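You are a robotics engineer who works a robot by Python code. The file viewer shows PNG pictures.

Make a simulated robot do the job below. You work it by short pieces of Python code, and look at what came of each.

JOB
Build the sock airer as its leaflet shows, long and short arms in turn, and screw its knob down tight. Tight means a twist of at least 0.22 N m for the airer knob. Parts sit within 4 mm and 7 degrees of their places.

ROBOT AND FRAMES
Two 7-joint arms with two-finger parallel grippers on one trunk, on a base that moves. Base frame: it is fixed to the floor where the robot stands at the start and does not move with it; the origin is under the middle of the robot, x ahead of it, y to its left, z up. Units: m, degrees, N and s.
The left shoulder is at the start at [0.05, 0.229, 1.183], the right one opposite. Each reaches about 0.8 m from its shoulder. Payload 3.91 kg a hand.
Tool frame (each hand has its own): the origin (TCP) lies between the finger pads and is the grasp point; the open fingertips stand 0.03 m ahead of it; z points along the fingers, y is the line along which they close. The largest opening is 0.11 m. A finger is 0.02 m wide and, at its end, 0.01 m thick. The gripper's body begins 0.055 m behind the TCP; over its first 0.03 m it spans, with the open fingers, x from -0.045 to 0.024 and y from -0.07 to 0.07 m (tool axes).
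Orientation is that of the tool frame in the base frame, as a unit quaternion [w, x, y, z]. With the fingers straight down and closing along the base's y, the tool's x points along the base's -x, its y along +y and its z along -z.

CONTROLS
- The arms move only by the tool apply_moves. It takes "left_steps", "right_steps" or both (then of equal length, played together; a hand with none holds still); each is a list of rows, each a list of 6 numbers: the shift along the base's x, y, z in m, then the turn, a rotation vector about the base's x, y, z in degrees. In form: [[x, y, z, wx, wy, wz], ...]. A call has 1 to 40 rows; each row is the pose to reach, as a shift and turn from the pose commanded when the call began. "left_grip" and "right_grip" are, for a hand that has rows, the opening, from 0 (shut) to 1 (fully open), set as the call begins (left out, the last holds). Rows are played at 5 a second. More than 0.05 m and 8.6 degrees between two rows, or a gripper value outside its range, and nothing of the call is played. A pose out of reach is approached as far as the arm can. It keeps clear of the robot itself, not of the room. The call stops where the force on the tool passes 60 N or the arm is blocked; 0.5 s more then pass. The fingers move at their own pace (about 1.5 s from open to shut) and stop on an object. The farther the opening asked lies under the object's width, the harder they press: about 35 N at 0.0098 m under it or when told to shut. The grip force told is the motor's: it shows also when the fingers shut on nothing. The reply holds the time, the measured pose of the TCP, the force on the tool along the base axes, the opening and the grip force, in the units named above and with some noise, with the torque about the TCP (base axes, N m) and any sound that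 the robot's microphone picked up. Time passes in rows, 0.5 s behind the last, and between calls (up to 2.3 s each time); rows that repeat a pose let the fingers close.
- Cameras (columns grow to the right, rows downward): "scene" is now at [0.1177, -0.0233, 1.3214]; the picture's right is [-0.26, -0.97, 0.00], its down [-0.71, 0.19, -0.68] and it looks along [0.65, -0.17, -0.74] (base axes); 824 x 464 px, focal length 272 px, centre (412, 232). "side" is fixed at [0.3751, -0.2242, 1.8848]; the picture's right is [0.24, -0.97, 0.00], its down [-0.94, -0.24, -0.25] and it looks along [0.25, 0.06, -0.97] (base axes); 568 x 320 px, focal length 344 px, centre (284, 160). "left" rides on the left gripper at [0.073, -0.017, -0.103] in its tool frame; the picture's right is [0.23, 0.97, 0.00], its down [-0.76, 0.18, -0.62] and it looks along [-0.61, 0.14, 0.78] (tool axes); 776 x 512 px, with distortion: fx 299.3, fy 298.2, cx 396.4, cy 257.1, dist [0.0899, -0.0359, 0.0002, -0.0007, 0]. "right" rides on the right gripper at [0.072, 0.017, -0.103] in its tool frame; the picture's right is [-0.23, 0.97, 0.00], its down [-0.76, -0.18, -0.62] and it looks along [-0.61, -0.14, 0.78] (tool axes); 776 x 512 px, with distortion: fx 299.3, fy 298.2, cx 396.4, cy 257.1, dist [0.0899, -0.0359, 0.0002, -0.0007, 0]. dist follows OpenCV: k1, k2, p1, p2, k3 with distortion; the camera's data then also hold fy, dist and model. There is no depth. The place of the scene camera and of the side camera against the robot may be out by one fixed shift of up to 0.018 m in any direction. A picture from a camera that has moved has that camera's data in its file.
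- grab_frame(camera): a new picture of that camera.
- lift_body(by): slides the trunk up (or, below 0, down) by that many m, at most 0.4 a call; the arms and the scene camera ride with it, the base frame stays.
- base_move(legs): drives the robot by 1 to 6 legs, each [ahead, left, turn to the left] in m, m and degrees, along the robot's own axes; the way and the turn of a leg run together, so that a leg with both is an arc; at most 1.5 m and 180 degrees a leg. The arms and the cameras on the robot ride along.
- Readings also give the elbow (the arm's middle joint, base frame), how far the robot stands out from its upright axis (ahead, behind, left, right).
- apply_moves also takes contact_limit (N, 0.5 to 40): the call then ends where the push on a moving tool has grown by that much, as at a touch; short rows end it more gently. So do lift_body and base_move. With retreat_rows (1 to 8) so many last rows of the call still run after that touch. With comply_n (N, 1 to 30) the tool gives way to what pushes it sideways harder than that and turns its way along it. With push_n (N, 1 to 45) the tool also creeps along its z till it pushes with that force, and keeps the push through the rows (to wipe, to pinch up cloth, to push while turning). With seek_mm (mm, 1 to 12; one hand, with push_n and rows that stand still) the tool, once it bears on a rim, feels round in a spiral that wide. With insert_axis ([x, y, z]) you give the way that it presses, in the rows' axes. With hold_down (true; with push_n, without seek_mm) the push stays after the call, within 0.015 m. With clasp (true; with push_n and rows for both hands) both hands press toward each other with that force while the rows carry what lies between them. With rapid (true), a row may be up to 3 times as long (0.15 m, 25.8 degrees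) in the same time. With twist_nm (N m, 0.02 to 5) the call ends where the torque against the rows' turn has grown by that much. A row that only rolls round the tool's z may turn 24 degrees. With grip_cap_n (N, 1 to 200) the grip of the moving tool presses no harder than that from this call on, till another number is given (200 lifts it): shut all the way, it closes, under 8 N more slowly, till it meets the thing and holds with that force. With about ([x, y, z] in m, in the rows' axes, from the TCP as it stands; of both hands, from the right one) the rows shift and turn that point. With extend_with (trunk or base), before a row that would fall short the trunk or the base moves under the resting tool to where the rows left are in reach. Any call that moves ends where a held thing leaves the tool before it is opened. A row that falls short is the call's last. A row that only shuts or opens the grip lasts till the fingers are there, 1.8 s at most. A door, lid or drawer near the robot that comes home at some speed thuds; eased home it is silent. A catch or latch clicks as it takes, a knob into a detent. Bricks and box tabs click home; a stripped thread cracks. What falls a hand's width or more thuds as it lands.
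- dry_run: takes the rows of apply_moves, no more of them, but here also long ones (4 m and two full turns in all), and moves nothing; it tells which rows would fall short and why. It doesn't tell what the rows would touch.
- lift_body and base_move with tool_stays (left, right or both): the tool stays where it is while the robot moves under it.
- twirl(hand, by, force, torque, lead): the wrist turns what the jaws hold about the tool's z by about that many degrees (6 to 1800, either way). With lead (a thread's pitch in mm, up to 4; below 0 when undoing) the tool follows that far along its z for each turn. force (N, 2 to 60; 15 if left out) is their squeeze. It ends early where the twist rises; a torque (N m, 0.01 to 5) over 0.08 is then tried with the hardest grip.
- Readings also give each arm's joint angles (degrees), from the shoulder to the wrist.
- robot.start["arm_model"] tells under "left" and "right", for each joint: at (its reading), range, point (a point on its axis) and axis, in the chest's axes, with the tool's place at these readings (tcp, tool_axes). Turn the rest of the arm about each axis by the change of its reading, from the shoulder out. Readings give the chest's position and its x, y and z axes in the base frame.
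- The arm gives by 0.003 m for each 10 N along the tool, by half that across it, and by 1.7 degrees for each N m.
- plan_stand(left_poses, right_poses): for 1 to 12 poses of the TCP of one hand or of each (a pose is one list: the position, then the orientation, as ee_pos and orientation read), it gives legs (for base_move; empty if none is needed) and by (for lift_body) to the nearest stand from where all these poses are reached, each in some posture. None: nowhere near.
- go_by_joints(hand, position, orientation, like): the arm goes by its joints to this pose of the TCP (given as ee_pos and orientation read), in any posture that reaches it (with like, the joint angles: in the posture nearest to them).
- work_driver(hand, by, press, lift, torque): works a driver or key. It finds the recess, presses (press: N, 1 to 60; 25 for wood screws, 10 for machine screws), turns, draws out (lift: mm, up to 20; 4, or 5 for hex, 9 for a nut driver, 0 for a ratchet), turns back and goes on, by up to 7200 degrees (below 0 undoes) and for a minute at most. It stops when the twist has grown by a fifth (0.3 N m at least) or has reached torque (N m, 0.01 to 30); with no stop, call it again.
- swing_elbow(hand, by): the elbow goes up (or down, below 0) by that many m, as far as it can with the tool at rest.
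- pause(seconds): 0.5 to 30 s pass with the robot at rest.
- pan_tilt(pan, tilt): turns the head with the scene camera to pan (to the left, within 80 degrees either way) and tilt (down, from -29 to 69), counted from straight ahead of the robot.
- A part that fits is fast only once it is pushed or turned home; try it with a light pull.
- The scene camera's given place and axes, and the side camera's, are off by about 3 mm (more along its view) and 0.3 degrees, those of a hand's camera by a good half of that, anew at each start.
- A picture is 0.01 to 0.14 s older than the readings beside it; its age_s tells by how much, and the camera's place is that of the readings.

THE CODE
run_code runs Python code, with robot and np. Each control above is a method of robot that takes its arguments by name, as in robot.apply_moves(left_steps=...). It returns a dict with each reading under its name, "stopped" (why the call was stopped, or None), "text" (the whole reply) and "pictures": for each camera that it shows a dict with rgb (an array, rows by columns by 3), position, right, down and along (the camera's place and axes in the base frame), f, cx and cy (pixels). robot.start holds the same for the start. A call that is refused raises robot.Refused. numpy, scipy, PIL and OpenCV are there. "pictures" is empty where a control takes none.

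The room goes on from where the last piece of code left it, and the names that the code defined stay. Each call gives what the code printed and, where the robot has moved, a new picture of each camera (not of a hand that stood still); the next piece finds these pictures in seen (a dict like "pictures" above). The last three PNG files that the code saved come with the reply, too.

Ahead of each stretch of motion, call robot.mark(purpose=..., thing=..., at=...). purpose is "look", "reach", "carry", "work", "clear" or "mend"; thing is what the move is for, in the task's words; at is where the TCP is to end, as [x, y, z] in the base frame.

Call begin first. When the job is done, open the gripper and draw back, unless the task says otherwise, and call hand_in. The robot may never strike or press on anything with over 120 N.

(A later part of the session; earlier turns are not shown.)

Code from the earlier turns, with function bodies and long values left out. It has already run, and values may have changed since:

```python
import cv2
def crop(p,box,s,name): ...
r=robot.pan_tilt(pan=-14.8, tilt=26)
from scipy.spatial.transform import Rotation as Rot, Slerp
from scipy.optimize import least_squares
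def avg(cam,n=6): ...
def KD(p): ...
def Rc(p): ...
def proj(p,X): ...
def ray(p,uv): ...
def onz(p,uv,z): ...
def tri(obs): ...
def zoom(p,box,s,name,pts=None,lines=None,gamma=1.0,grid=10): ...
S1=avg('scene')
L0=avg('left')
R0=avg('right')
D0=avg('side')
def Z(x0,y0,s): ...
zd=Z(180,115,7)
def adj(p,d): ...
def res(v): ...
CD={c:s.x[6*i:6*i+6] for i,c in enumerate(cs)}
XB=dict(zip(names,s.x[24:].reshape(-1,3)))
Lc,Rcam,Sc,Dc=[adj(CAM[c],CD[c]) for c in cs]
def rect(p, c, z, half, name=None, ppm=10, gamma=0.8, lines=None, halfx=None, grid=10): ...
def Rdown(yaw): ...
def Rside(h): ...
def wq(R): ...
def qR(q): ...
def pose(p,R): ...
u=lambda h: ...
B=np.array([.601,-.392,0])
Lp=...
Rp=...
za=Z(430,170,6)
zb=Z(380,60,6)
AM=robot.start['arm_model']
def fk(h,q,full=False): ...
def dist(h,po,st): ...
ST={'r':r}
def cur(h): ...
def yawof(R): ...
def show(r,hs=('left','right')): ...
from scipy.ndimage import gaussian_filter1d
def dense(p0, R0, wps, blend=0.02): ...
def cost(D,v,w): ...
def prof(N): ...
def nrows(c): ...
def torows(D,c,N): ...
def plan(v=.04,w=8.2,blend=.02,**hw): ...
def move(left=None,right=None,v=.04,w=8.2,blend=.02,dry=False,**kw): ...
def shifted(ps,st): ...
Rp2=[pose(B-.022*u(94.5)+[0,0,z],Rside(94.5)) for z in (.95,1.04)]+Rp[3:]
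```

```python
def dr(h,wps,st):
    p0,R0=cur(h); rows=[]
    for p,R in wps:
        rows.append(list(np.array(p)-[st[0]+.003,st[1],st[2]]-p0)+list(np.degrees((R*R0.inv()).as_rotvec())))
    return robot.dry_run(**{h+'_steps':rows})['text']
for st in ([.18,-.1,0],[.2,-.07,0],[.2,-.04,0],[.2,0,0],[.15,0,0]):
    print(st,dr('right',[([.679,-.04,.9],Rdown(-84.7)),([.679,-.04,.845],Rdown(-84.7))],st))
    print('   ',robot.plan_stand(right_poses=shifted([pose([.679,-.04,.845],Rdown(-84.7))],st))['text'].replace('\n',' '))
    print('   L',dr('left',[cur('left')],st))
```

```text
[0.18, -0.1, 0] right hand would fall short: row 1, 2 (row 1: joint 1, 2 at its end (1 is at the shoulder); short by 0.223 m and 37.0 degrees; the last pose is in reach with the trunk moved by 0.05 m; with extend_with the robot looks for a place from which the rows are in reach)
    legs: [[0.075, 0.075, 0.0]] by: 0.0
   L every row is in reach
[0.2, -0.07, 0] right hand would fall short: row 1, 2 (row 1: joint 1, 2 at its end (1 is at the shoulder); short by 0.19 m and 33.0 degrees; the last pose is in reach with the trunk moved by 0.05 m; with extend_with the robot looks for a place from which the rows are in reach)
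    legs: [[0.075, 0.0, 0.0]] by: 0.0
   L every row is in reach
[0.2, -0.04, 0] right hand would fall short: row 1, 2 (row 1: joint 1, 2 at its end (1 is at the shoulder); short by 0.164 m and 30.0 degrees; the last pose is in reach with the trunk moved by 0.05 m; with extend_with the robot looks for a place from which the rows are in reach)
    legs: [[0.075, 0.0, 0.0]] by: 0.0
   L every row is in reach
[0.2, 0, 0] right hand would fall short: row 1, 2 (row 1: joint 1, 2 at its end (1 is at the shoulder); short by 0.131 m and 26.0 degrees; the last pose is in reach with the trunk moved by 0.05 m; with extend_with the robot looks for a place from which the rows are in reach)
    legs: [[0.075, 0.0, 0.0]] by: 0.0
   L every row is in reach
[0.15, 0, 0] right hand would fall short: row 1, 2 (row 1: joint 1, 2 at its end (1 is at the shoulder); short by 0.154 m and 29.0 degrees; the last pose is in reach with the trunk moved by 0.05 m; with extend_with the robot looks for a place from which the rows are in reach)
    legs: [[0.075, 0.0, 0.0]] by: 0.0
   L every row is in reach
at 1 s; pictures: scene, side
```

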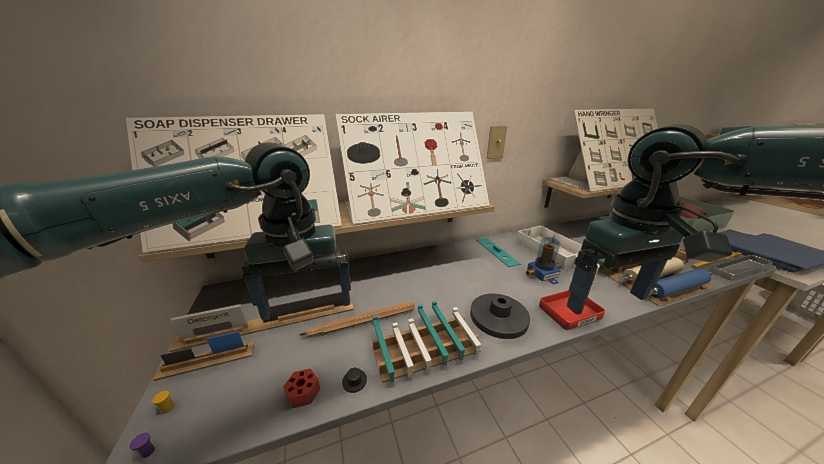

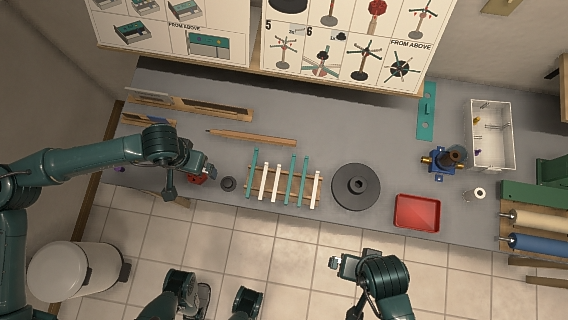

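```python
def ik(h,p,R,chest,q0,wq_=.002,elz=None):
    lo,hi=np.array(AM[h]['range']).T; Rm=R.as_matrix(); p=np.array(p)-chest; q0=np.array(q0,float)
    def f(q):
        T,RT,pts=fk(h,q,True)
        e=[(T-p)*1000,np.degrees(cv2.Rodrigues(RT@Rm.T)[0].ravel())*3,(q-q0)*wq_*10]
        if elz is not None: e.append([(pts[3][2]+chest[2]-elz)*100])
        return np.concatenate(e)
    s=least_squares(f,np.clip(q0,lo+1,hi-1),bounds=(lo,hi)); return s.x,np.linalg.norm(s.fun[:6]),fk(h,s.x,True)[2][3]+chest
for st in ([.2,-.05,1.184],[.2,-.1,1.184],[.2,0,1.184]):
    ch=np.array(st)
    for z in (.95,.845):
        for elz in (1.1,1.16,1.22):
            q,e,el=ik('right',[.679,-.04,z],Rdown(-84.7),ch,[80,10,-80,60,-80,90,-40],elz=elz); print(st,z,np.round(q),round(e,2),el)
ch=np.array([.2,-.05,1.184])
q1,e,el=ik('right',[.679,-.05,.95],Rdown(-84.7),ch,[80,10,-80,60,-80,90,-40],elz=1.14)
q0=np.array(AM['right']['at'])
for t in np.linspace(0,1,11):
    T,RT,pts=fk('right',q0+(q1-q0)*t,True); print(round(t,1),T+ch,RT[:,2],pts[3]+ch)
print(ik('left',cur('left')[0],cur('left')[1],ch,AM['left']['at']))
```

```text
[0.2, -0.05, 1.184] 0.95 [  73.    9.  -75.   80. -109.   99.  -28.] 0.01 [ 0.5478 -0.3077  1.1005]
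[0.2, -0.05, 1.184] 0.95 [ 86.  10. -92.  80. -94.  86. -25.] 0.01 [ 0.5577 -0.3144  1.1599]
[0.2, -0.05, 1.184] 0.95 [  98.    8. -109.   80.  -79.   74.  -26.] 0.01 [ 0.5576 -0.3034  1.2194]
[0.2, -0.05, 1.184] 0.845 [  75.    8.  -96.   73. -103.   78.  -28.] 0.01 [ 0.5481 -0.3028  1.1   ]
[0.2, -0.05, 1.184] 0.845 [  87.    5. -115.   73.  -86.   65.  -27.] 0.01 [ 0.5596 -0.2863  1.1593]
[0.2, -0.05, 1.184] 0.845 [  99.   -4. -135.   73.  -63.   51.  -32.] 0.02 [ 0.5568 -0.2448  1.2181]
[0.2, -0.1, 1.184] 0.95 [  73.   -0.  -74.   71. -111.   99.  -28.] 0.01 [ 0.5485 -0.308   1.1006]
[0.2, -0.1, 1.184] 0.95 [ 86.   1. -92.  71. -93.  86. -25.] 0.01 [ 0.5594 -0.3151  1.1599]
[0.2, -0.1, 1.184] 0.95 [  98.   -1. -110.   71.  -76.   74.  -26.] 0.01 [ 0.5576 -0.3034  1.2193]
[0.2, -0.1, 1.184] 0.845 [  75.   -1.  -96.   64. -102.   78.  -28.] 0.01 [ 0.5479 -0.3027  1.1   ]
[0.2, -0.1, 1.184] 0.845 [  87.   -5. -117.   64.  -81.   65.  -28.] 0.01 [ 0.5565 -0.2849  1.1591]
[0.2, -0.1, 1.184] 0.845 [  99.  -15. -140.   64.  -51.   50.  -35.] 0.03 [ 0.5453 -0.2385  1.2171]
[0.2, 0, 1.184] 0.95 [  73.   17.  -75.   87. -107.   99.  -29.] 0.01 [ 0.5397 -0.3035  1.1004]
[0.2, 0, 1.184] 0.95 [ 86.  19. -92.  87. -94.  86. -27.] 0.01 [ 0.5488 -0.3103  1.1599]
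[0.2, 0, 1.184] 0.95 [  98.   17. -109.   87.  -81.   74.  -28.] 0.01 [ 0.5503 -0.2999  1.2194]
[0.2, 0, 1.184] 0.845 [  74.   17.  -95.   80. -104.   78.  -30.] 0.01 [ 0.5407 -0.299   1.1   ]
[0.2, 0, 1.184] 0.845 [  87.   14. -114.   80.  -89.   65.  -28.] 0.01 [ 0.5547 -0.2839  1.1594]
[0.2, 0, 1.184] 0.845 [  99.    6. -133.   80.  -70.   51.  -31.] 0.01 [ 0.5583 -0.2453  1.2185]
0.0 [ 0.5629 -0.4447  1.0954] [ 0.0001  0.0002 -1.    ] [ 0.287  -0.5626  1.3052]
0.1 [ 0.5621 -0.4715  1.0663] [ 0.027   0.1213 -0.9922] [ 0.269  -0.5809  1.2545]
0.2 [ 0.5674 -0.4755  1.0275] [ 0.0374  0.243  -0.9693] [ 0.2675 -0.5887  1.1999]
0.3 [ 0.5812 -0.4556  0.9868] [ 0.0259  0.3536 -0.935 ] [ 0.2827 -0.5857  1.1473]
0.4 [ 0.6019 -0.4141  0.952 ] [-0.0097  0.4393 -0.8983] [ 0.3131 -0.572   1.1026]
0.5 [ 0.6252 -0.3559  0.9282] [-0.065   0.4869 -0.8711] [ 0.3549 -0.5483  1.0702]
0.6 [ 0.6462 -0.2878  0.9169] [-0.1269  0.4856 -0.8649] [ 0.4033 -0.5156  1.0536]
0.7 [ 0.6614 -0.2174  0.9166] [-0.1743  0.4302 -0.8857] [ 0.4527 -0.4751  1.0538]
0.8 [ 0.6701 -0.1513  0.9238] [-0.1821  0.3228 -0.9288] [ 0.4974 -0.4284  1.0702]
0.9 [ 0.6745 -0.0947  0.9353] [-0.1278  0.1735 -0.9765] [ 0.5325 -0.3773  1.1003]
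1.0 [ 0.679 -0.05   0.95 ] [-0. -0. -1.] [ 0.5543 -0.3236  1.1401]
(array([105.7446,  36.7664, -87.8449, 131.3431, -72.9012,  90.1929,
       -85.1359]), np.float64(0.009871399654753855), array([0.5004, 0.3485, 1.2554]))
at 1 s; pictures: none, as the robot has not moved
```

```python
t=dr('left',[([.679,.04,.95],Rdown(84.7)),([.679,.04,.845],Rdown(84.7))],[.17,.03,0]); print(t)
ch=np.array([.17,-.03,1.184])
q1,e,el=ik('right',[.655,-.13,1.03],Rdown(-75),ch,[80,10,-80,60,-80,90,-40],elz=1.19); print(q1,e)
for s_ in np.linspace(0,1,11):
    T,RT,pts=fk('right',q0+(q1-q0)*s_,True); print(round(s_,1),T+ch,RT[:,2])
if 'every row' in t:
    robot.mark(purpose="reach", thing="pole", at=[.679,-.04,.845])
    robot.pan_tilt(pan=-5,tilt=52)
    r=show(robot.base_move(legs=[[.173,-.03,0]],tool_stays='left'))
    print(r['robot x, y, heading'],r['stands out'])
```

```text
every row is in reach
[ 90.8196  28.1353 -84.6666  91.3155 -89.1441  95.6985 -41.7463] 0.006781542047218037
0.0 [ 0.5329 -0.4247  1.0954] [ 0.0001  0.0002 -1.    ]
0.1 [ 0.529  -0.4478  1.0765] [ 0.026   0.1043 -0.9942]
0.2 [ 0.5316 -0.4522  1.0503] [ 0.04    0.2125 -0.9763]
0.3 [ 0.5426 -0.4379  1.0229] [ 0.0371  0.3132 -0.949 ]
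0.4 [ 0.5607 -0.4071  1.0001] [ 0.0146  0.3934 -0.9192]
0.5 [ 0.5825 -0.3635  0.9858] [-0.0249  0.4411 -0.8971]
0.6 [ 0.6041 -0.3121  0.9814] [-0.0718  0.4462 -0.8921]
0.7 [ 0.6223 -0.2583  0.9857] [-0.1102  0.4027 -0.9087]
0.8 [ 0.6359 -0.2073  0.9965] [-0.1211  0.3097 -0.9431]
0.9 [ 0.646  -0.1636  1.0115] [-0.0874  0.1719 -0.9812]
1.0 [ 0.655 -0.13   1.03 ] [-0. -0. -1.]
t 6.8 stopped None {} chest [0.1764, -0.0304, 1.1837]
  left [0.4954, 0.0473, 1.0731] yaw 0.1 z [ 0.    -0.002 -1.   ] F [1.6, 0.1, -0.3] T [-0.03, -0.05, -0.03] w 0.11 g 0.1 q [104.0, 32.2, -87.6, 124.5, -74.7, 91.4, -87.3] el [0.4911, 0.3483, 1.2508]
  right [0.5394, -0.4248, 1.0947] yaw 0.1 z [-0.002 -0.002 -1.   ] F [-0.6, 0.4, 0.7] T [-0.01, -0.03, -0.01] w 0.1098 g 0.0 q [-8.1, 113.0, 13.0, 113.4, -67.5, 84.7, -153.3] el [0.2617, -0.5428, 1.3037]
[0.1754, -0.0275, 0.0] [0.408, 0.295, 0.435, 0.584]
at 7 s; pictures: scene, right, left, side
```

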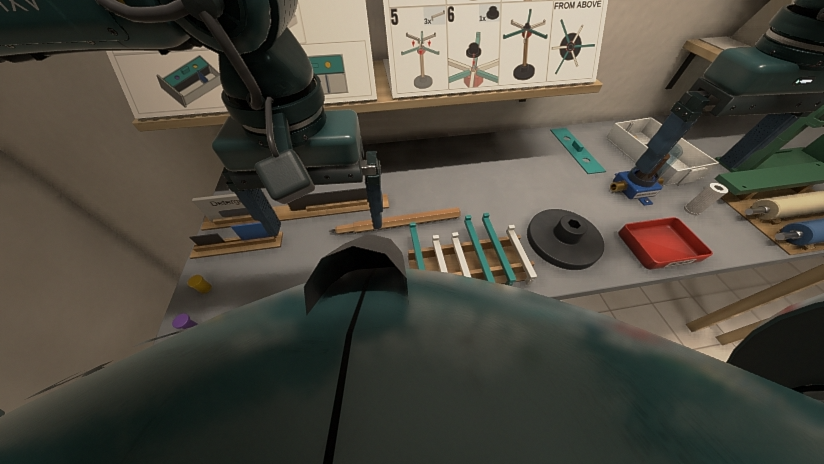

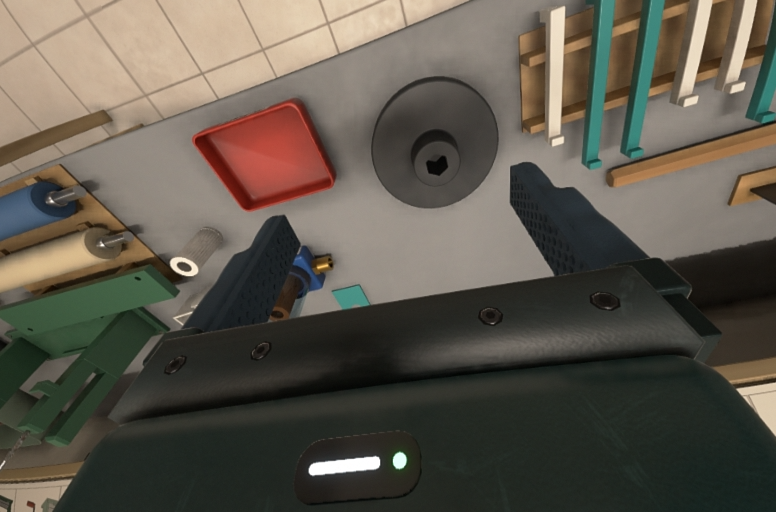

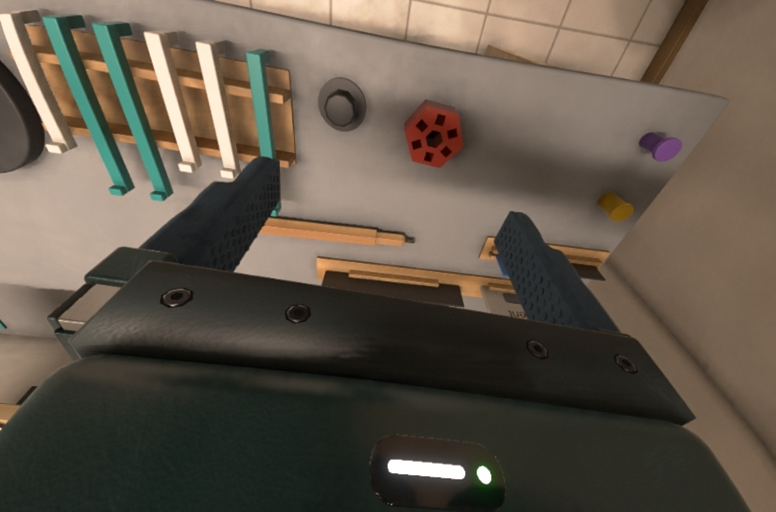

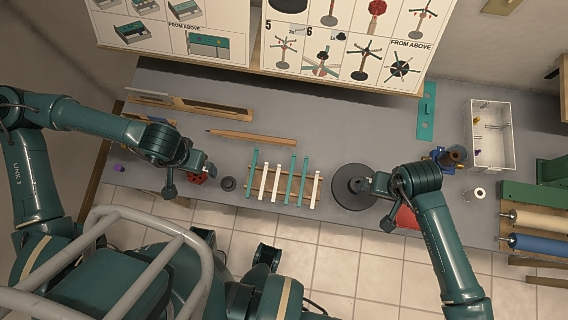

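```python
def snap(h,n=5):
    p=avg(h,n)
    if h in('left','right'): p['tcp'],p['R']=cur(h); p['h']=h
    return p
R1=snap('right'); L1=snap('left'); S2=snap('scene')
for p,h in((L0,'left'),(R0,'right')): p['tcp']=np.array(robot.start[h+'_ee_pos']); p['R']=qR(robot.start[h+'_orientation']); p['h']=h
for p in (L0,L1,R0,R1): print(p['R'].inv().apply(p['position']-p['tcp']),p['R'].inv().apply(p['along']),p['R'].inv().apply(p['right']))
zoom(R1,(360,65,510,220),7,'a.png',gamma=.6)
zoom(R1,(510,0,776,210),5,'b.png')
zoom(S2,(320,195,620,295),5,'c.png',gamma=.7)
```

```text
[ 0.0748 -0.0182 -0.102 ] [-0.6075  0.1424  0.7814] [ 0.2272  0.9738 -0.0007]
[ 0.0727 -0.0179 -0.1025] [-0.6093  0.1432  0.7799] [ 0.2265  0.974  -0.0019]
[ 0.073   0.0176 -0.1037] [-0.6084 -0.1394  0.7814] [-0.2276  0.9737 -0.0034]
[ 0.0735  0.0192 -0.1015] [-0.6084 -0.1394  0.7813] [-0.2269  0.9739 -0.003 ]
at 7 s; pictures: a.png, b.png, c.png
```

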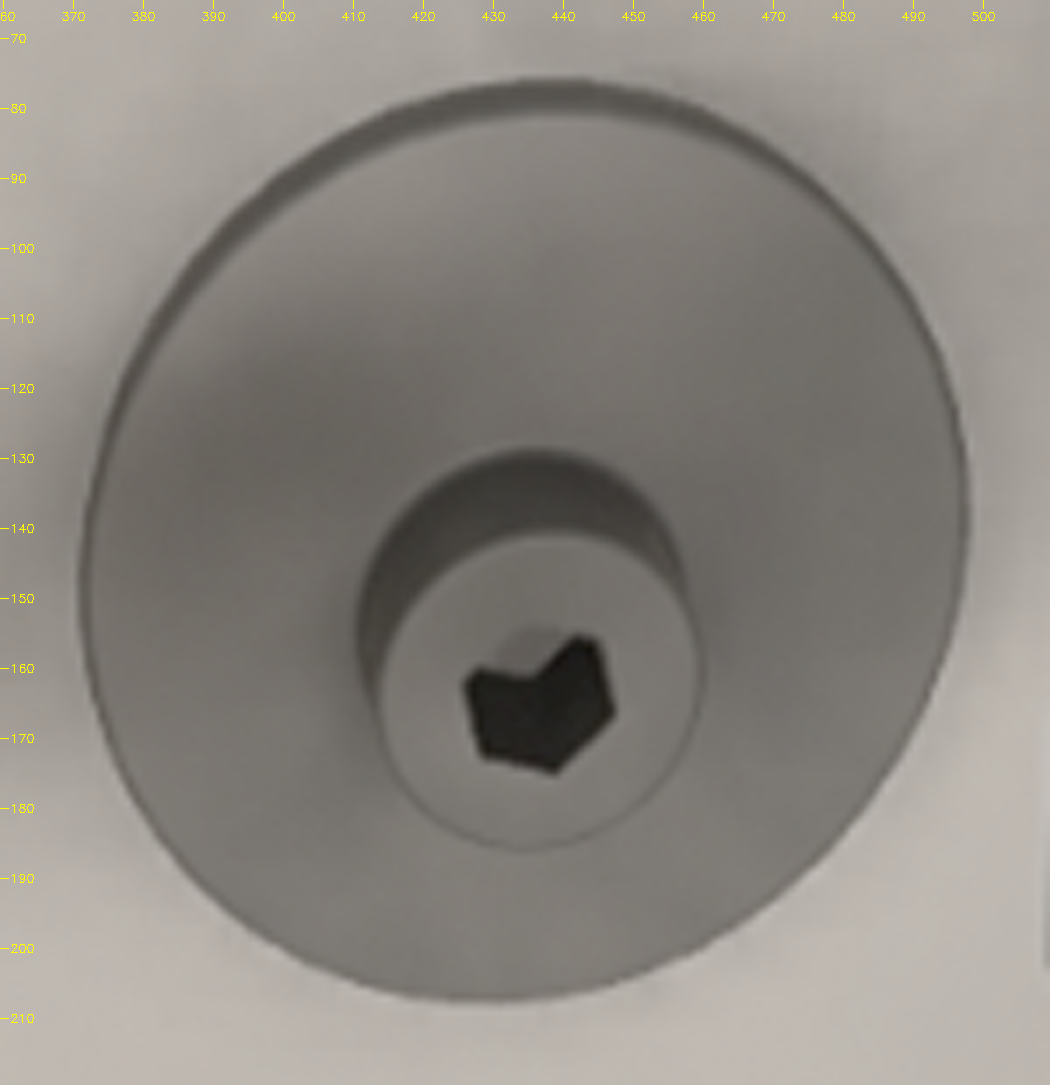

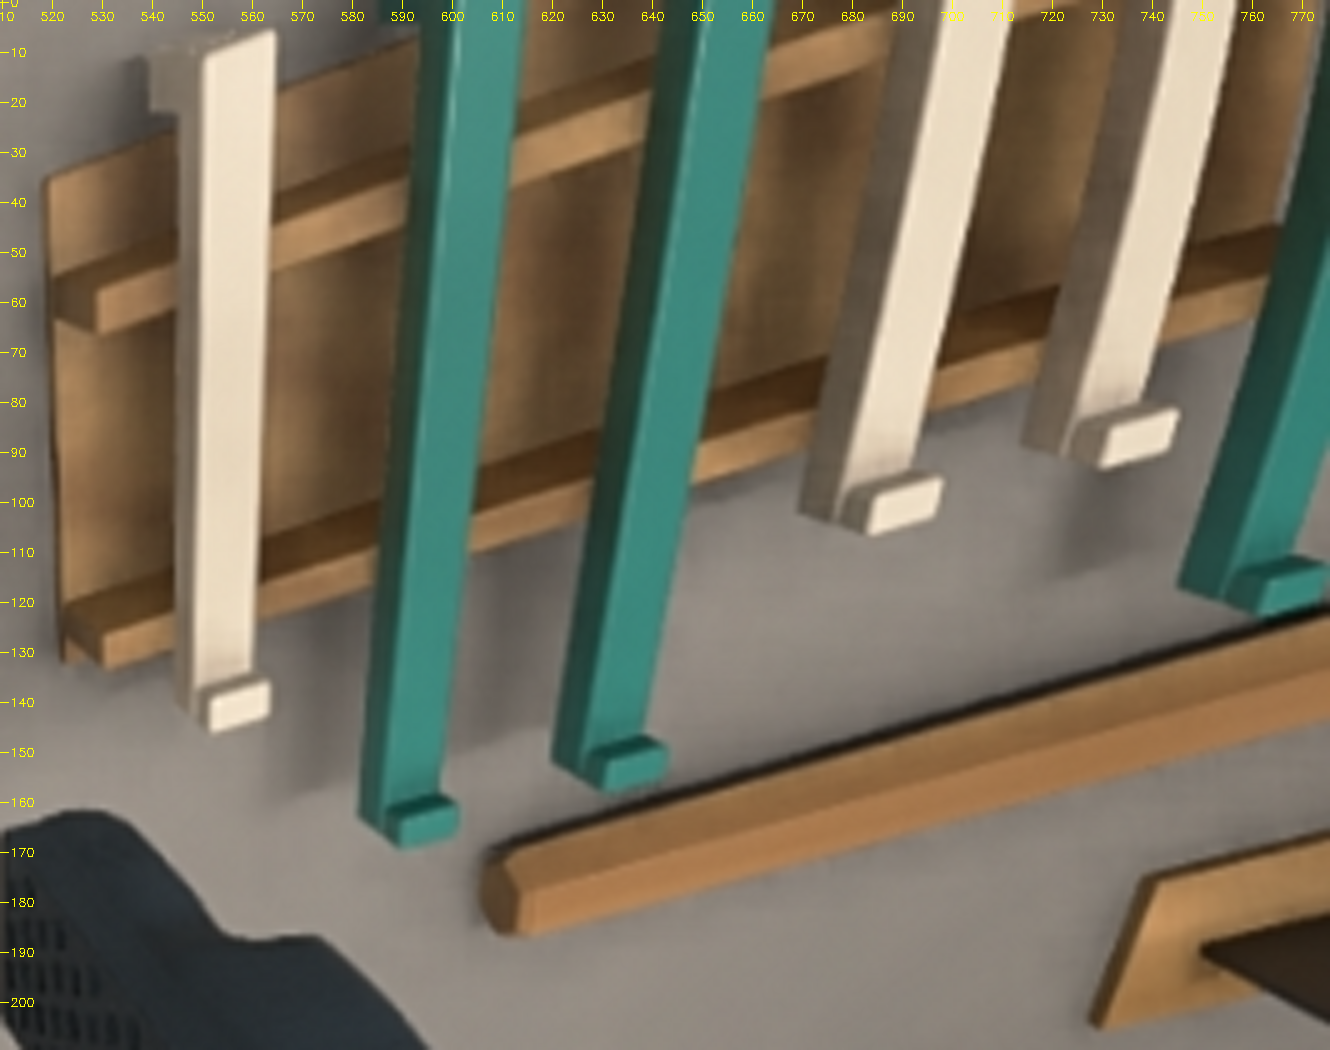

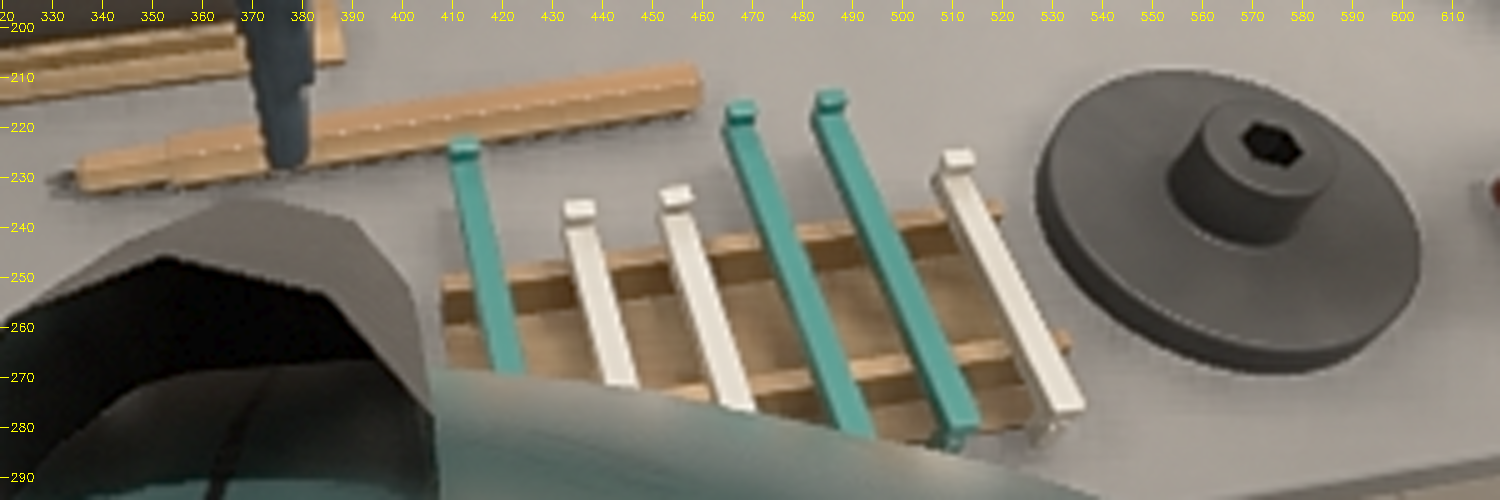

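```python
from scipy.ndimage import map_coordinates
def ngon(n,af,h=0): # h: heading of a flat's normal
    a=np.radians(h+180/n+360/n*np.arange(n)); return af/2/np.cos(np.pi/n)*np.c_[np.cos(a),np.sin(a)]
def rc(x0,x1,y0,y1): return np.array([[x0,y0],[x1,y0],[x1,y1],[x0,y1]])
def prism(poly,z0,z1,T,kind='solid'):
    n=len(poly); V=np.r_[np.c_[poly,np.full(n,z0)],np.c_[poly,np.full(n,z1)]]; return (V@T[1].T+T[0],kind)
def rz(a): a=np.radians(a); c,s=np.cos(a),np.sin(a); return np.array([[c,-s,0],[s,c,0],[0,0,1]])
def planes(V):
    n=len(V)//2; ax=V[n]-V[0]; ax/=np.linalg.norm(ax); e=np.roll(V[:n],-1,0)-V[:n]; N=np.cross(e,ax); N/=np.linalg.norm(N,axis=1,keepdims=True)
    N=np.r_[N,[-ax],[ax]]; return N,np.sum(N*np.r_[V[:n],[V[0]],[V[n]]],1)
def blocked(X,C,V):
    N,d=planes(V); D=C-X; L=np.linalg.norm(D,axis=1,keepdims=True); D=D/L
    num=(d-.0002)-X@N.T; den=D@N.T; t=num/np.where(abs(den)<1e-9,1e-9,den)
    t0=np.maximum(np.where(den<0,t,-9).max(1),0); t1=np.minimum(np.where(den>0,t,9).min(1),L[:,0]); return t1>t0
G=dict(zt=.813,fx=.601,fy=-.392,fh=34.5,fD=.150,fz1=.018,fB=.050,fz2=.059,fH=.0208,
 px=.692,py=-.181,ph=95.3,pAF=.020,pL=.24,pAF2=.016,pL2=.038,pS=.016,
 hx=.5158,hy=.0937,hh=0.,hAF=.057,hH=.030,hI=.0166,hR=.0195,hA=.0095,hB=.0086,
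 kx=.512,ky=-.007,kh=0.,kD=.05,kT=.004,kAF=.029,kH=.027,
 aW=.0115,aH=.012,aZ=.0475,aL=.155,aS=.114,gA=.009,gB=.008,gL=.024,g0=.0005,tL=.007,tH=.009)
for i in range(1,7):
    m=(XB[f'A{i}m']+XB[f'A{i}p'])/2; G[f'a{i}x'],G[f'a{i}y'],G[f'a{i}h']=m[0],m[1],4.6
def m_foot(g,T): return [prism(ngon(48,g['fD']),0,g['fz1'],T,'round'),prism(ngon(32,g['fB']),g['fz1'],g['fz2'],T,'round'),prism(ngon(6,g['fH']),g['fz2']-.001,g['fz2'],T,'hole')]
def m_pole(g,T): # z along, x normal to a flat
    return [prism(ngon(6,g['pAF']),0,g['pL'],T),prism(ngon(6,g['pAF2']),g['pL'],g['pL']+g['pL2'],T),prism(ngon(12,.006),g['pL']+g['pL2'],g['pL']+g['pL2']+g['pS'],T,'draw')]
def m_hub(g,T):
    H=g['hH']; o=[prism(ngon(6,g['hAF']),0,H,T),prism(ngon(6,g['hI']),H-.001,H,T,'hole')]
    for k in range(6): o.append(prism(rc(g['hR']-g['hA']/2,g['hR']+g['hA']/2,-g['hB']/2,g['hB']/2),H-.001,H,(T[0],T[1]@rz(60*k)),'hole'))
    return o
def m_knob(g,T): return [prism(ngon(32,g['kD']),0,g['kT'],T,'round'),prism(ngon(10,g['kAF']),g['kT'],g['kH'],T)]
def m_arm(g,T,long): # origin: top face, middle of the peg end
    L=g['aL'] if long else g['aS']; w=g['aW']/2
    return [prism(rc(0,L,-w,w),-g['aH'],0,T),prism(rc(g['g0'],g['g0']+g['gA'],-g['gB']/2,g['gB']/2),-g['aH']-g['gL'],-g['aH'],T,'peg'),prism(rc(L-g['tL'],L,-w,w),0,g['tH'],T)]
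LONG={1:1,2:0,3:0,4:1,5:1,6:0}
def T_of(g,n):
    z=g['zt']
    if n=='foot': return np.array([g['fx'],g['fy'],z]),rz(g['fh'])
    if n=='pole': return np.array([g['px'],g['py'],z+g['pAF']/2]),Rside(g['ph']).as_matrix()
    if n=='hub': return np.array([g['hx'],g['hy'],z]),rz(g['hh'])
    if n=='knob': return np.array([g['kx'],g['ky'],z]),rz(g['kh'])
    return np.array([g[n+'x'],g[n+'y'],z+g['aZ']]),rz(g[n+'h'])
def model(g,n,T=None):
    T=T or T_of(g,n)
    return m_arm(g,T,LONG[int(n[1])]) if n[0]=='a' else {'foot':m_foot,'pole':m_pole,'hub':m_hub,'knob':m_knob}[n](g,T)
def orth(M): u_,s_,v_=np.linalg.svd(M); return u_@v_
MOUNT={'left':(np.array([.0732,-.0174,-.1027]),orth(np.array([[.227,.974,-.001],np.cross([-.6084,.1428,.7807],[.227,.974,-.001]),[-.6084,.1428,.7807]]))),
       'right':(np.array([.0724,.0174,-.1028]),orth(np.array([[-.227,.974,-.003],np.cross([-.6084,-.1394,.7814],[-.227,.974,-.003]),[-.6084,-.1394,.7814]])))}
def hand(p):
    t,M=MOUNT[p['h']]; R=Rc(p).T@M; return p['position']-R@t,R
for h in 'lr':
    for i in range(6): G[f'{h}c{i}']=0.
def cal(p,g=None):
    g=g or G
    if 'h' not in p: return p
    d=np.array([g[f"{p['h'][0]}c{i}"] for i in range(6)]); R=hand(p)[1]
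    return adj(p,np.r_[R@d[:3],R@np.radians(d[3:])])
def grip_occ(p):
    if 'h' not in p: return []
    T=hand(p); w=p.get('w',.11)/2
    o=[prism(rc(-.05,.027,-.075,.075),-.09,-.053,T)[0]]
    for s_ in (1,-1):
        for th,z1 in((.012,.032),(.021,.002)):
            a,b=sorted([s_*(w-.001),s_*(w+th)]); o.append(prism(rc(-.012,.012,a,b),-.06,z1,T)[0])
    return o
def samples(q,parts,occ,step=2.,margin=2.):
    C=q['position']; S=[]; off=0; VV=np.vstack([v for v,_ in parts]); U=proj(q,VV); front=(VV-C)@q['along']>.02
    for V,kind in parts:
        n=len(V)//2; N,d=planes(V); vis=N@C>d; E=[]
        for i in range(n):
            j=(i+1)%n
            if kind=='hole':
                if vis[n+1]: E.append((n+i,n+j))
            elif kind not in('draw',):
                if (vis[i] or vis[n+1]) and kind!='peg': E.append((n+i,n+j))
                if vis[i] or vis[n]: E.append((i,j))
                if (vis[i]!=vis[i-1]) or (kind!='round' and vis[i]): E.append((i,n+i))
        for i,j in E:
            i+=off;j+=off; l=np.linalg.norm(U[i]-U[j]) if front[i] and front[j] else 400
            l=min(l,600)
            if kind=='round' and abs(i-j)!=n: ts=[.25,.75] if l>5 else [.5]
            elif l<2*margin: ts=[]
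            else: ts=np.linspace(margin/l,1-margin/l,min(40,max(1,int((l-2*margin)/step)+1)))
            S+=[(i,j,t) for t in ts]
        off+=len(V)
    S=np.array(S); I,J,t=S[:,0].astype(int),S[:,1].astype(int),S[:,2:3]; X=VV[I]*(1-t)+VV[J]*t
    c=(X-C)@Rc(q).T; ok=(c[:,2]>.02)&(np.hypot(c[:,0],c[:,1])<1.55*c[:,2])
    for V in [v for v,k in parts if k!='hole']+occ: ok&=~blocked(X,C,V)
    uv=proj(q,X); H,W=q['rgb'].shape[:2]; ok&=(uv[:,0]>5)&(uv[:,0]<W-5)&(uv[:,1]>5)&(uv[:,1]<H-5)
    tg=proj(q,X+(VV[J]-VV[I])*.001)-uv; tg/=np.linalg.norm(tg,axis=1,keepdims=True)+1e-12
    return I[ok],J[ok],t[ok],uv[ok],np.c_[-tg[ok,1],tg[ok,0]]
def search(q,uv,nm,rng,thr=5):
    s=np.arange(-rng-1,rng+1.01,.25); im=q['rgb'].astype(np.float32); tg=np.c_[nm[:,1],-nm[:,0]]; pr=0
    for k in(-1,0,1):
        Pq=uv[:,None]+nm[:,None]*s[None,:,None]+tg[:,None]*k*.8
        pr=pr+np.stack([map_coordinates(im[...,c],[Pq[...,1],Pq[...,0]],order=1,mode='nearest') for c in range(3)],-1)/3
    gr=np.linalg.norm(gaussian_filter1d(pr,2.2,axis=1,order=1,mode='nearest'),axis=2)*4
    pk=np.zeros_like(gr,bool); pk[:,3:-3]=(gr[:,3:-3]>=gr[:,2:-4])&(gr[:,3:-3]>gr[:,4:-2])
    sc=np.where(pk&(gr>thr),np.sqrt(gr)*np.exp(-.5*(s/(rng*.6))**2),0); k=np.clip(sc.argmax(1),1,len(s)-2); a=np.arange(len(uv))
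    y0,y1,y2=gr[a,k-1],gr[a,k],gr[a,k+1]; d=s[k]+.25*.5*(y0-y2)/np.minimum(y0-2*y1+y2,-1e-6)
    return sc.max(1)>0,uv+nm*d[:,None]
def isang(k): return k[-1]=='h' or (k[1]=='c' and k[2] in'345') or k[-2:] in('r0','r1','r2')
def fit(views,free,g=None,prior={},rngs=(4,2.5,1.5),verbose=True,thr=5):
    # views: list of (picture, fn(g)->parts)
    g=dict(g or G); g0=dict(g); sc=np.array([1. if isang(k) else .001 for k in free])
    for rng in rngs:
        M=[]
        for p,fn in views:
            q=cal(p,g); I,J,t,uv,nm=samples(q,fn(g),grip_occ(p)); ok,f=search(q,uv,nm,rng,thr); M.append((I[ok],J[ok],t[ok],f[ok],nm[ok]))
        def rs(x,split=False):
            gg={**g,**dict(zip(free,x*sc))}; o=[]
            for (p,fn),(I,J,t,f,nm) in zip(views,M):
                VV=np.vstack([v for v,_ in fn(gg)]); o.append(np.sum((proj(cal(p,gg),VV[I]*(1-t)+VV[J]*t)-f)*nm,1))
            if split: return o
            pe=np.array([(gg[k]-m)/s_ for k,(m,s_) in prior.items()])
            return np.concatenate(o+[np.repeat(pe*.1,50)])
        s=least_squares(rs,np.array([g[k] for k in free])/sc,loss='cauchy',f_scale=.5 if rng<3 else 1.,diff_step=None,max_nfev=25); g.update(zip(free,s.x*sc))
    if verbose:
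        print('n,med:',[(len(e),round(float(np.median(abs(e))),2)) for e in rs(s.x,True) if len(e)])
        print({k:round(float(g[k]/c),2) for k,c in zip(free,sc)})
    return g
def overlay(p,parts,name,box=None,s=None,g=None,gamma=.8):
    q=cal(p,g); I,J,t,uv,nm=samples(q,[(v,'solid' if k=='draw' else k) for v,k in parts],grip_occ(p),margin=.5)
    H,W=p['rgb'].shape[:2]
    if box is None: box=(max(0,int(uv[:,0].min())-15),max(0,int(uv[:,1].min())-15),min(W,int(uv[:,0].max())+15),min(H,int(uv[:,1].max())+15))
    s=s or max(1,min(8,int(1500/(box[2]-box[0])),int(1100/(box[3]-box[1]))))
    tg=np.c_[nm[:,1],-nm[:,0]]
    zoom(p,box,s,name,lines=[[a-b*.4,a+b*.4] for a,b in zip(uv,tg)],gamma=gamma,grid=20)
ALL=['foot','pole','hub','knob']+[f'a{i}' for i in range(1,7)]
scene_fn=lambda ns:(lambda g:[x for n in ns for x in model(g,n)])
for c,h,p in(('L','l',L0),('R','r',R0)):
    Rm=hand(p)[1]
    for i in range(3): G[f'{h}c{i}']=(Rm.T@CD[c][:3])[i]; G[f'{h}c{i+3}']=np.degrees(Rm.T@CD[c][3:])[i]
CP={f'{h}c{i}':(0,.0018 if i<3 else .2) for h in 'lr' for i in range(6)}
VIEWS=[(p,scene_fn(ALL)) for p in (L0,L1,R0,R1)]
import time; t0=time.time()
G1=fit(VIEWS+[(Sc,scene_fn(ALL))],[k for k in G if k!='pS'],prior=CP); print(time.time()-t0)
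overlay(L0,scene_fn(ALL)(G1),'a.png',g=G1); overlay(R0,scene_fn(ALL)(G1),'b.png',g=G1); overlay(R1,scene_fn(ALL)(G1),'c.png',g=G1)
```

```text
n,med: [(1493, 0.48), (1514, 0.57), (605, 0.16), (1016, 0.14), (893, 0.21)]
{'zt': 821.62, 'fx': 596.16, 'fy': -389.1, 'fh': 34.47, 'fD': 147.47, 'fz1': 19.9, 'fB': 51.22, 'fz2': 56.15, 'fH': 21.82, 'px': 684.08, 'py': -180.65, 'ph': 95.81, 'pAF': 20.87, 'pL': 238.28, 'pAF2': 13.59, 'pL2': 40.01, 'hx': 510.53, 'hy': 91.97, 'hh': -0.4, 'hAF': 55.89, 'hH': 28.24, 'hI': 16.05, 'hR': 18.92, 'hA': 9.32, 'hB': 8.38, 'kx': 508.8, 'ky': -7.72, 'kh': -3.66, 'kD': 50.08, 'kT': 1.23, 'kAF': 27.6, 'kH': 22.95, 'aW': 11.36, 'aH': 10.63, 'aZ': 43.18, 'aL': 152.53, 'aS': 112.87, 'gA': 8.84, 'gB': 7.54, 'gL': 20.22, 'g0': 0.01, 'tL': 6.88, 'tH': 8.75, 'a1x': 477.57, 'a1y': -79.99, 'a1h': 4.43, 'a2x': 480.87, 'a2y': -118.57, 'a2h': 4.4, 'a3x': 483.97, 'a3y': -157.26, 'a3h': 4.44, 'a4x': 487.05, 'a4y': -195.94, 'a4h': 4.53, 'a5x': 490.2, 'a5y': -234.55, 'a5h': 4.53, 'a6x': 493.4, 'a6y': -273.27, 'a6h': 4.54, 'lc0': 1.21, 'lc1': 0.82, 'lc2': -0.48, 'lc3': 0.02, 'lc4': -0.03, 'lc5': -0.12, 'rc0': 0.65, 'rc1': 1.24, 'rc2': -2.79, 'rc3': -0.01, 'rc4': 0.32, 'rc5': -0.22}
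17.553213357925415
at 7 s; pictures: a.png, b.png, c.png
```

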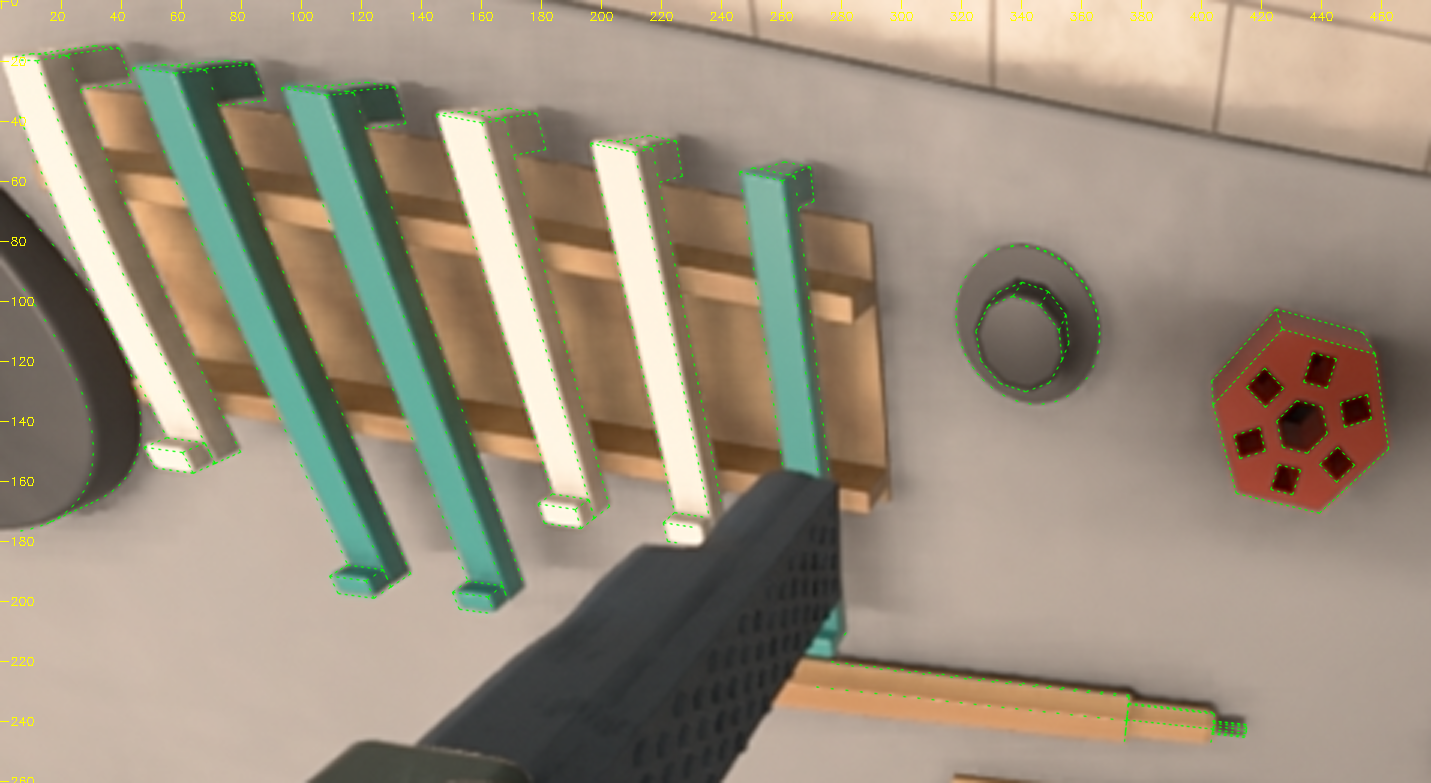

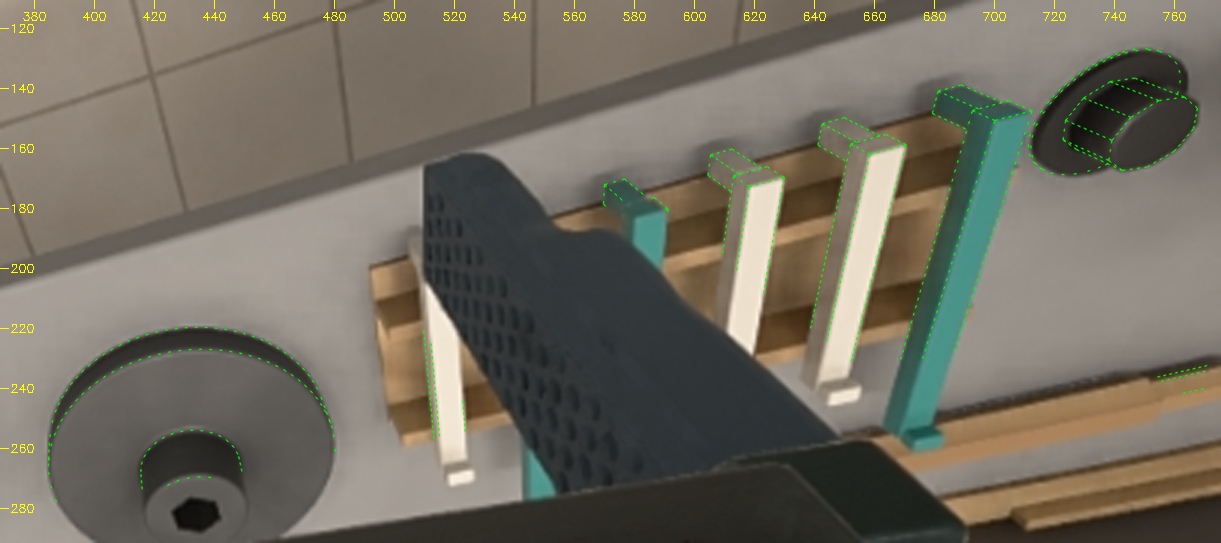

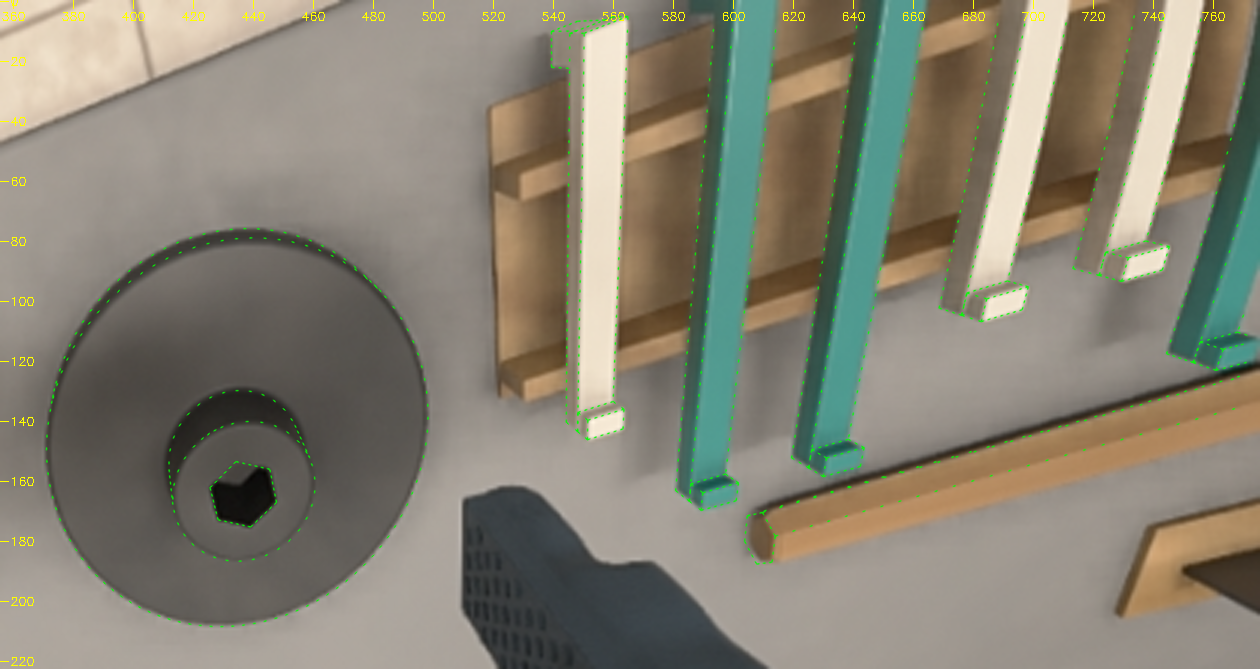

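```python
def grip_occ(p):
    if 'h' not in p: return []
    T=hand(p); w=p.get('w',.11)/2
    o=[prism(rc(-.05,.025,-.075,.075),-.09,-.055,T)[0]]
    for s_ in (1,-1):
        for th,z1 in((.012,.031),(.021,.002)):
            a,b=sorted([s_*(w-.0005),s_*(w+th)]); o.append(prism(rc(-.0115,.0115,a,b),-.06,z1,T)[0])
    return o
def snap(h,n=4):
    p=avg(h,n)
    if h in('left','right'): p['tcp'],p['R']=cur(h); p['h']=h; p['w']=ST['r'][h+'_width']; p['q']=ST['r'][h+'_joint angles']; p['chest']=np.array(ST['r']['chest position'])
    return p
for _ in range(3):
    g_=robot.grab_frame(camera='right'); print(g_['pictures']['right']['position'],g_.get('right_ee_pos'))
robot.mark(purpose="reach", thing="pole", at=[.655,-.13,1.03])
r=show(robot.go_by_joints(hand='right',position=[.655,-.13,1.03],orientation=wq(Rdown(-75)),like=[float(a) for a in q1]),['right'])
R2=snap('right')
overlay(R2,scene_fn(ALL)(G1),'a.png',g=G1)
```

```text
[ 0.4661 -0.4055  1.1963] None
[ 0.4661 -0.4055  1.1963] None
[ 0.4661 -0.4055  1.1963] None
t 10.8 stopped None {} chest [0.1765, -0.0306, 1.1814]
  right [0.6543, -0.1296, 1.0304] yaw -75.0 z [ 0.0016 -0.0012 -1.    ] F [0.1, -0.3, 0.3] T [0.01, 0.01, 0.03] w 0.1098 g 0.1 q [92.3, 28.9, -86.3, 93.0, -87.7, 94.8, -40.6] el [0.5073, -0.3923, 1.1943]
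at 11 s; pictures: scene, right, side, a.png
```

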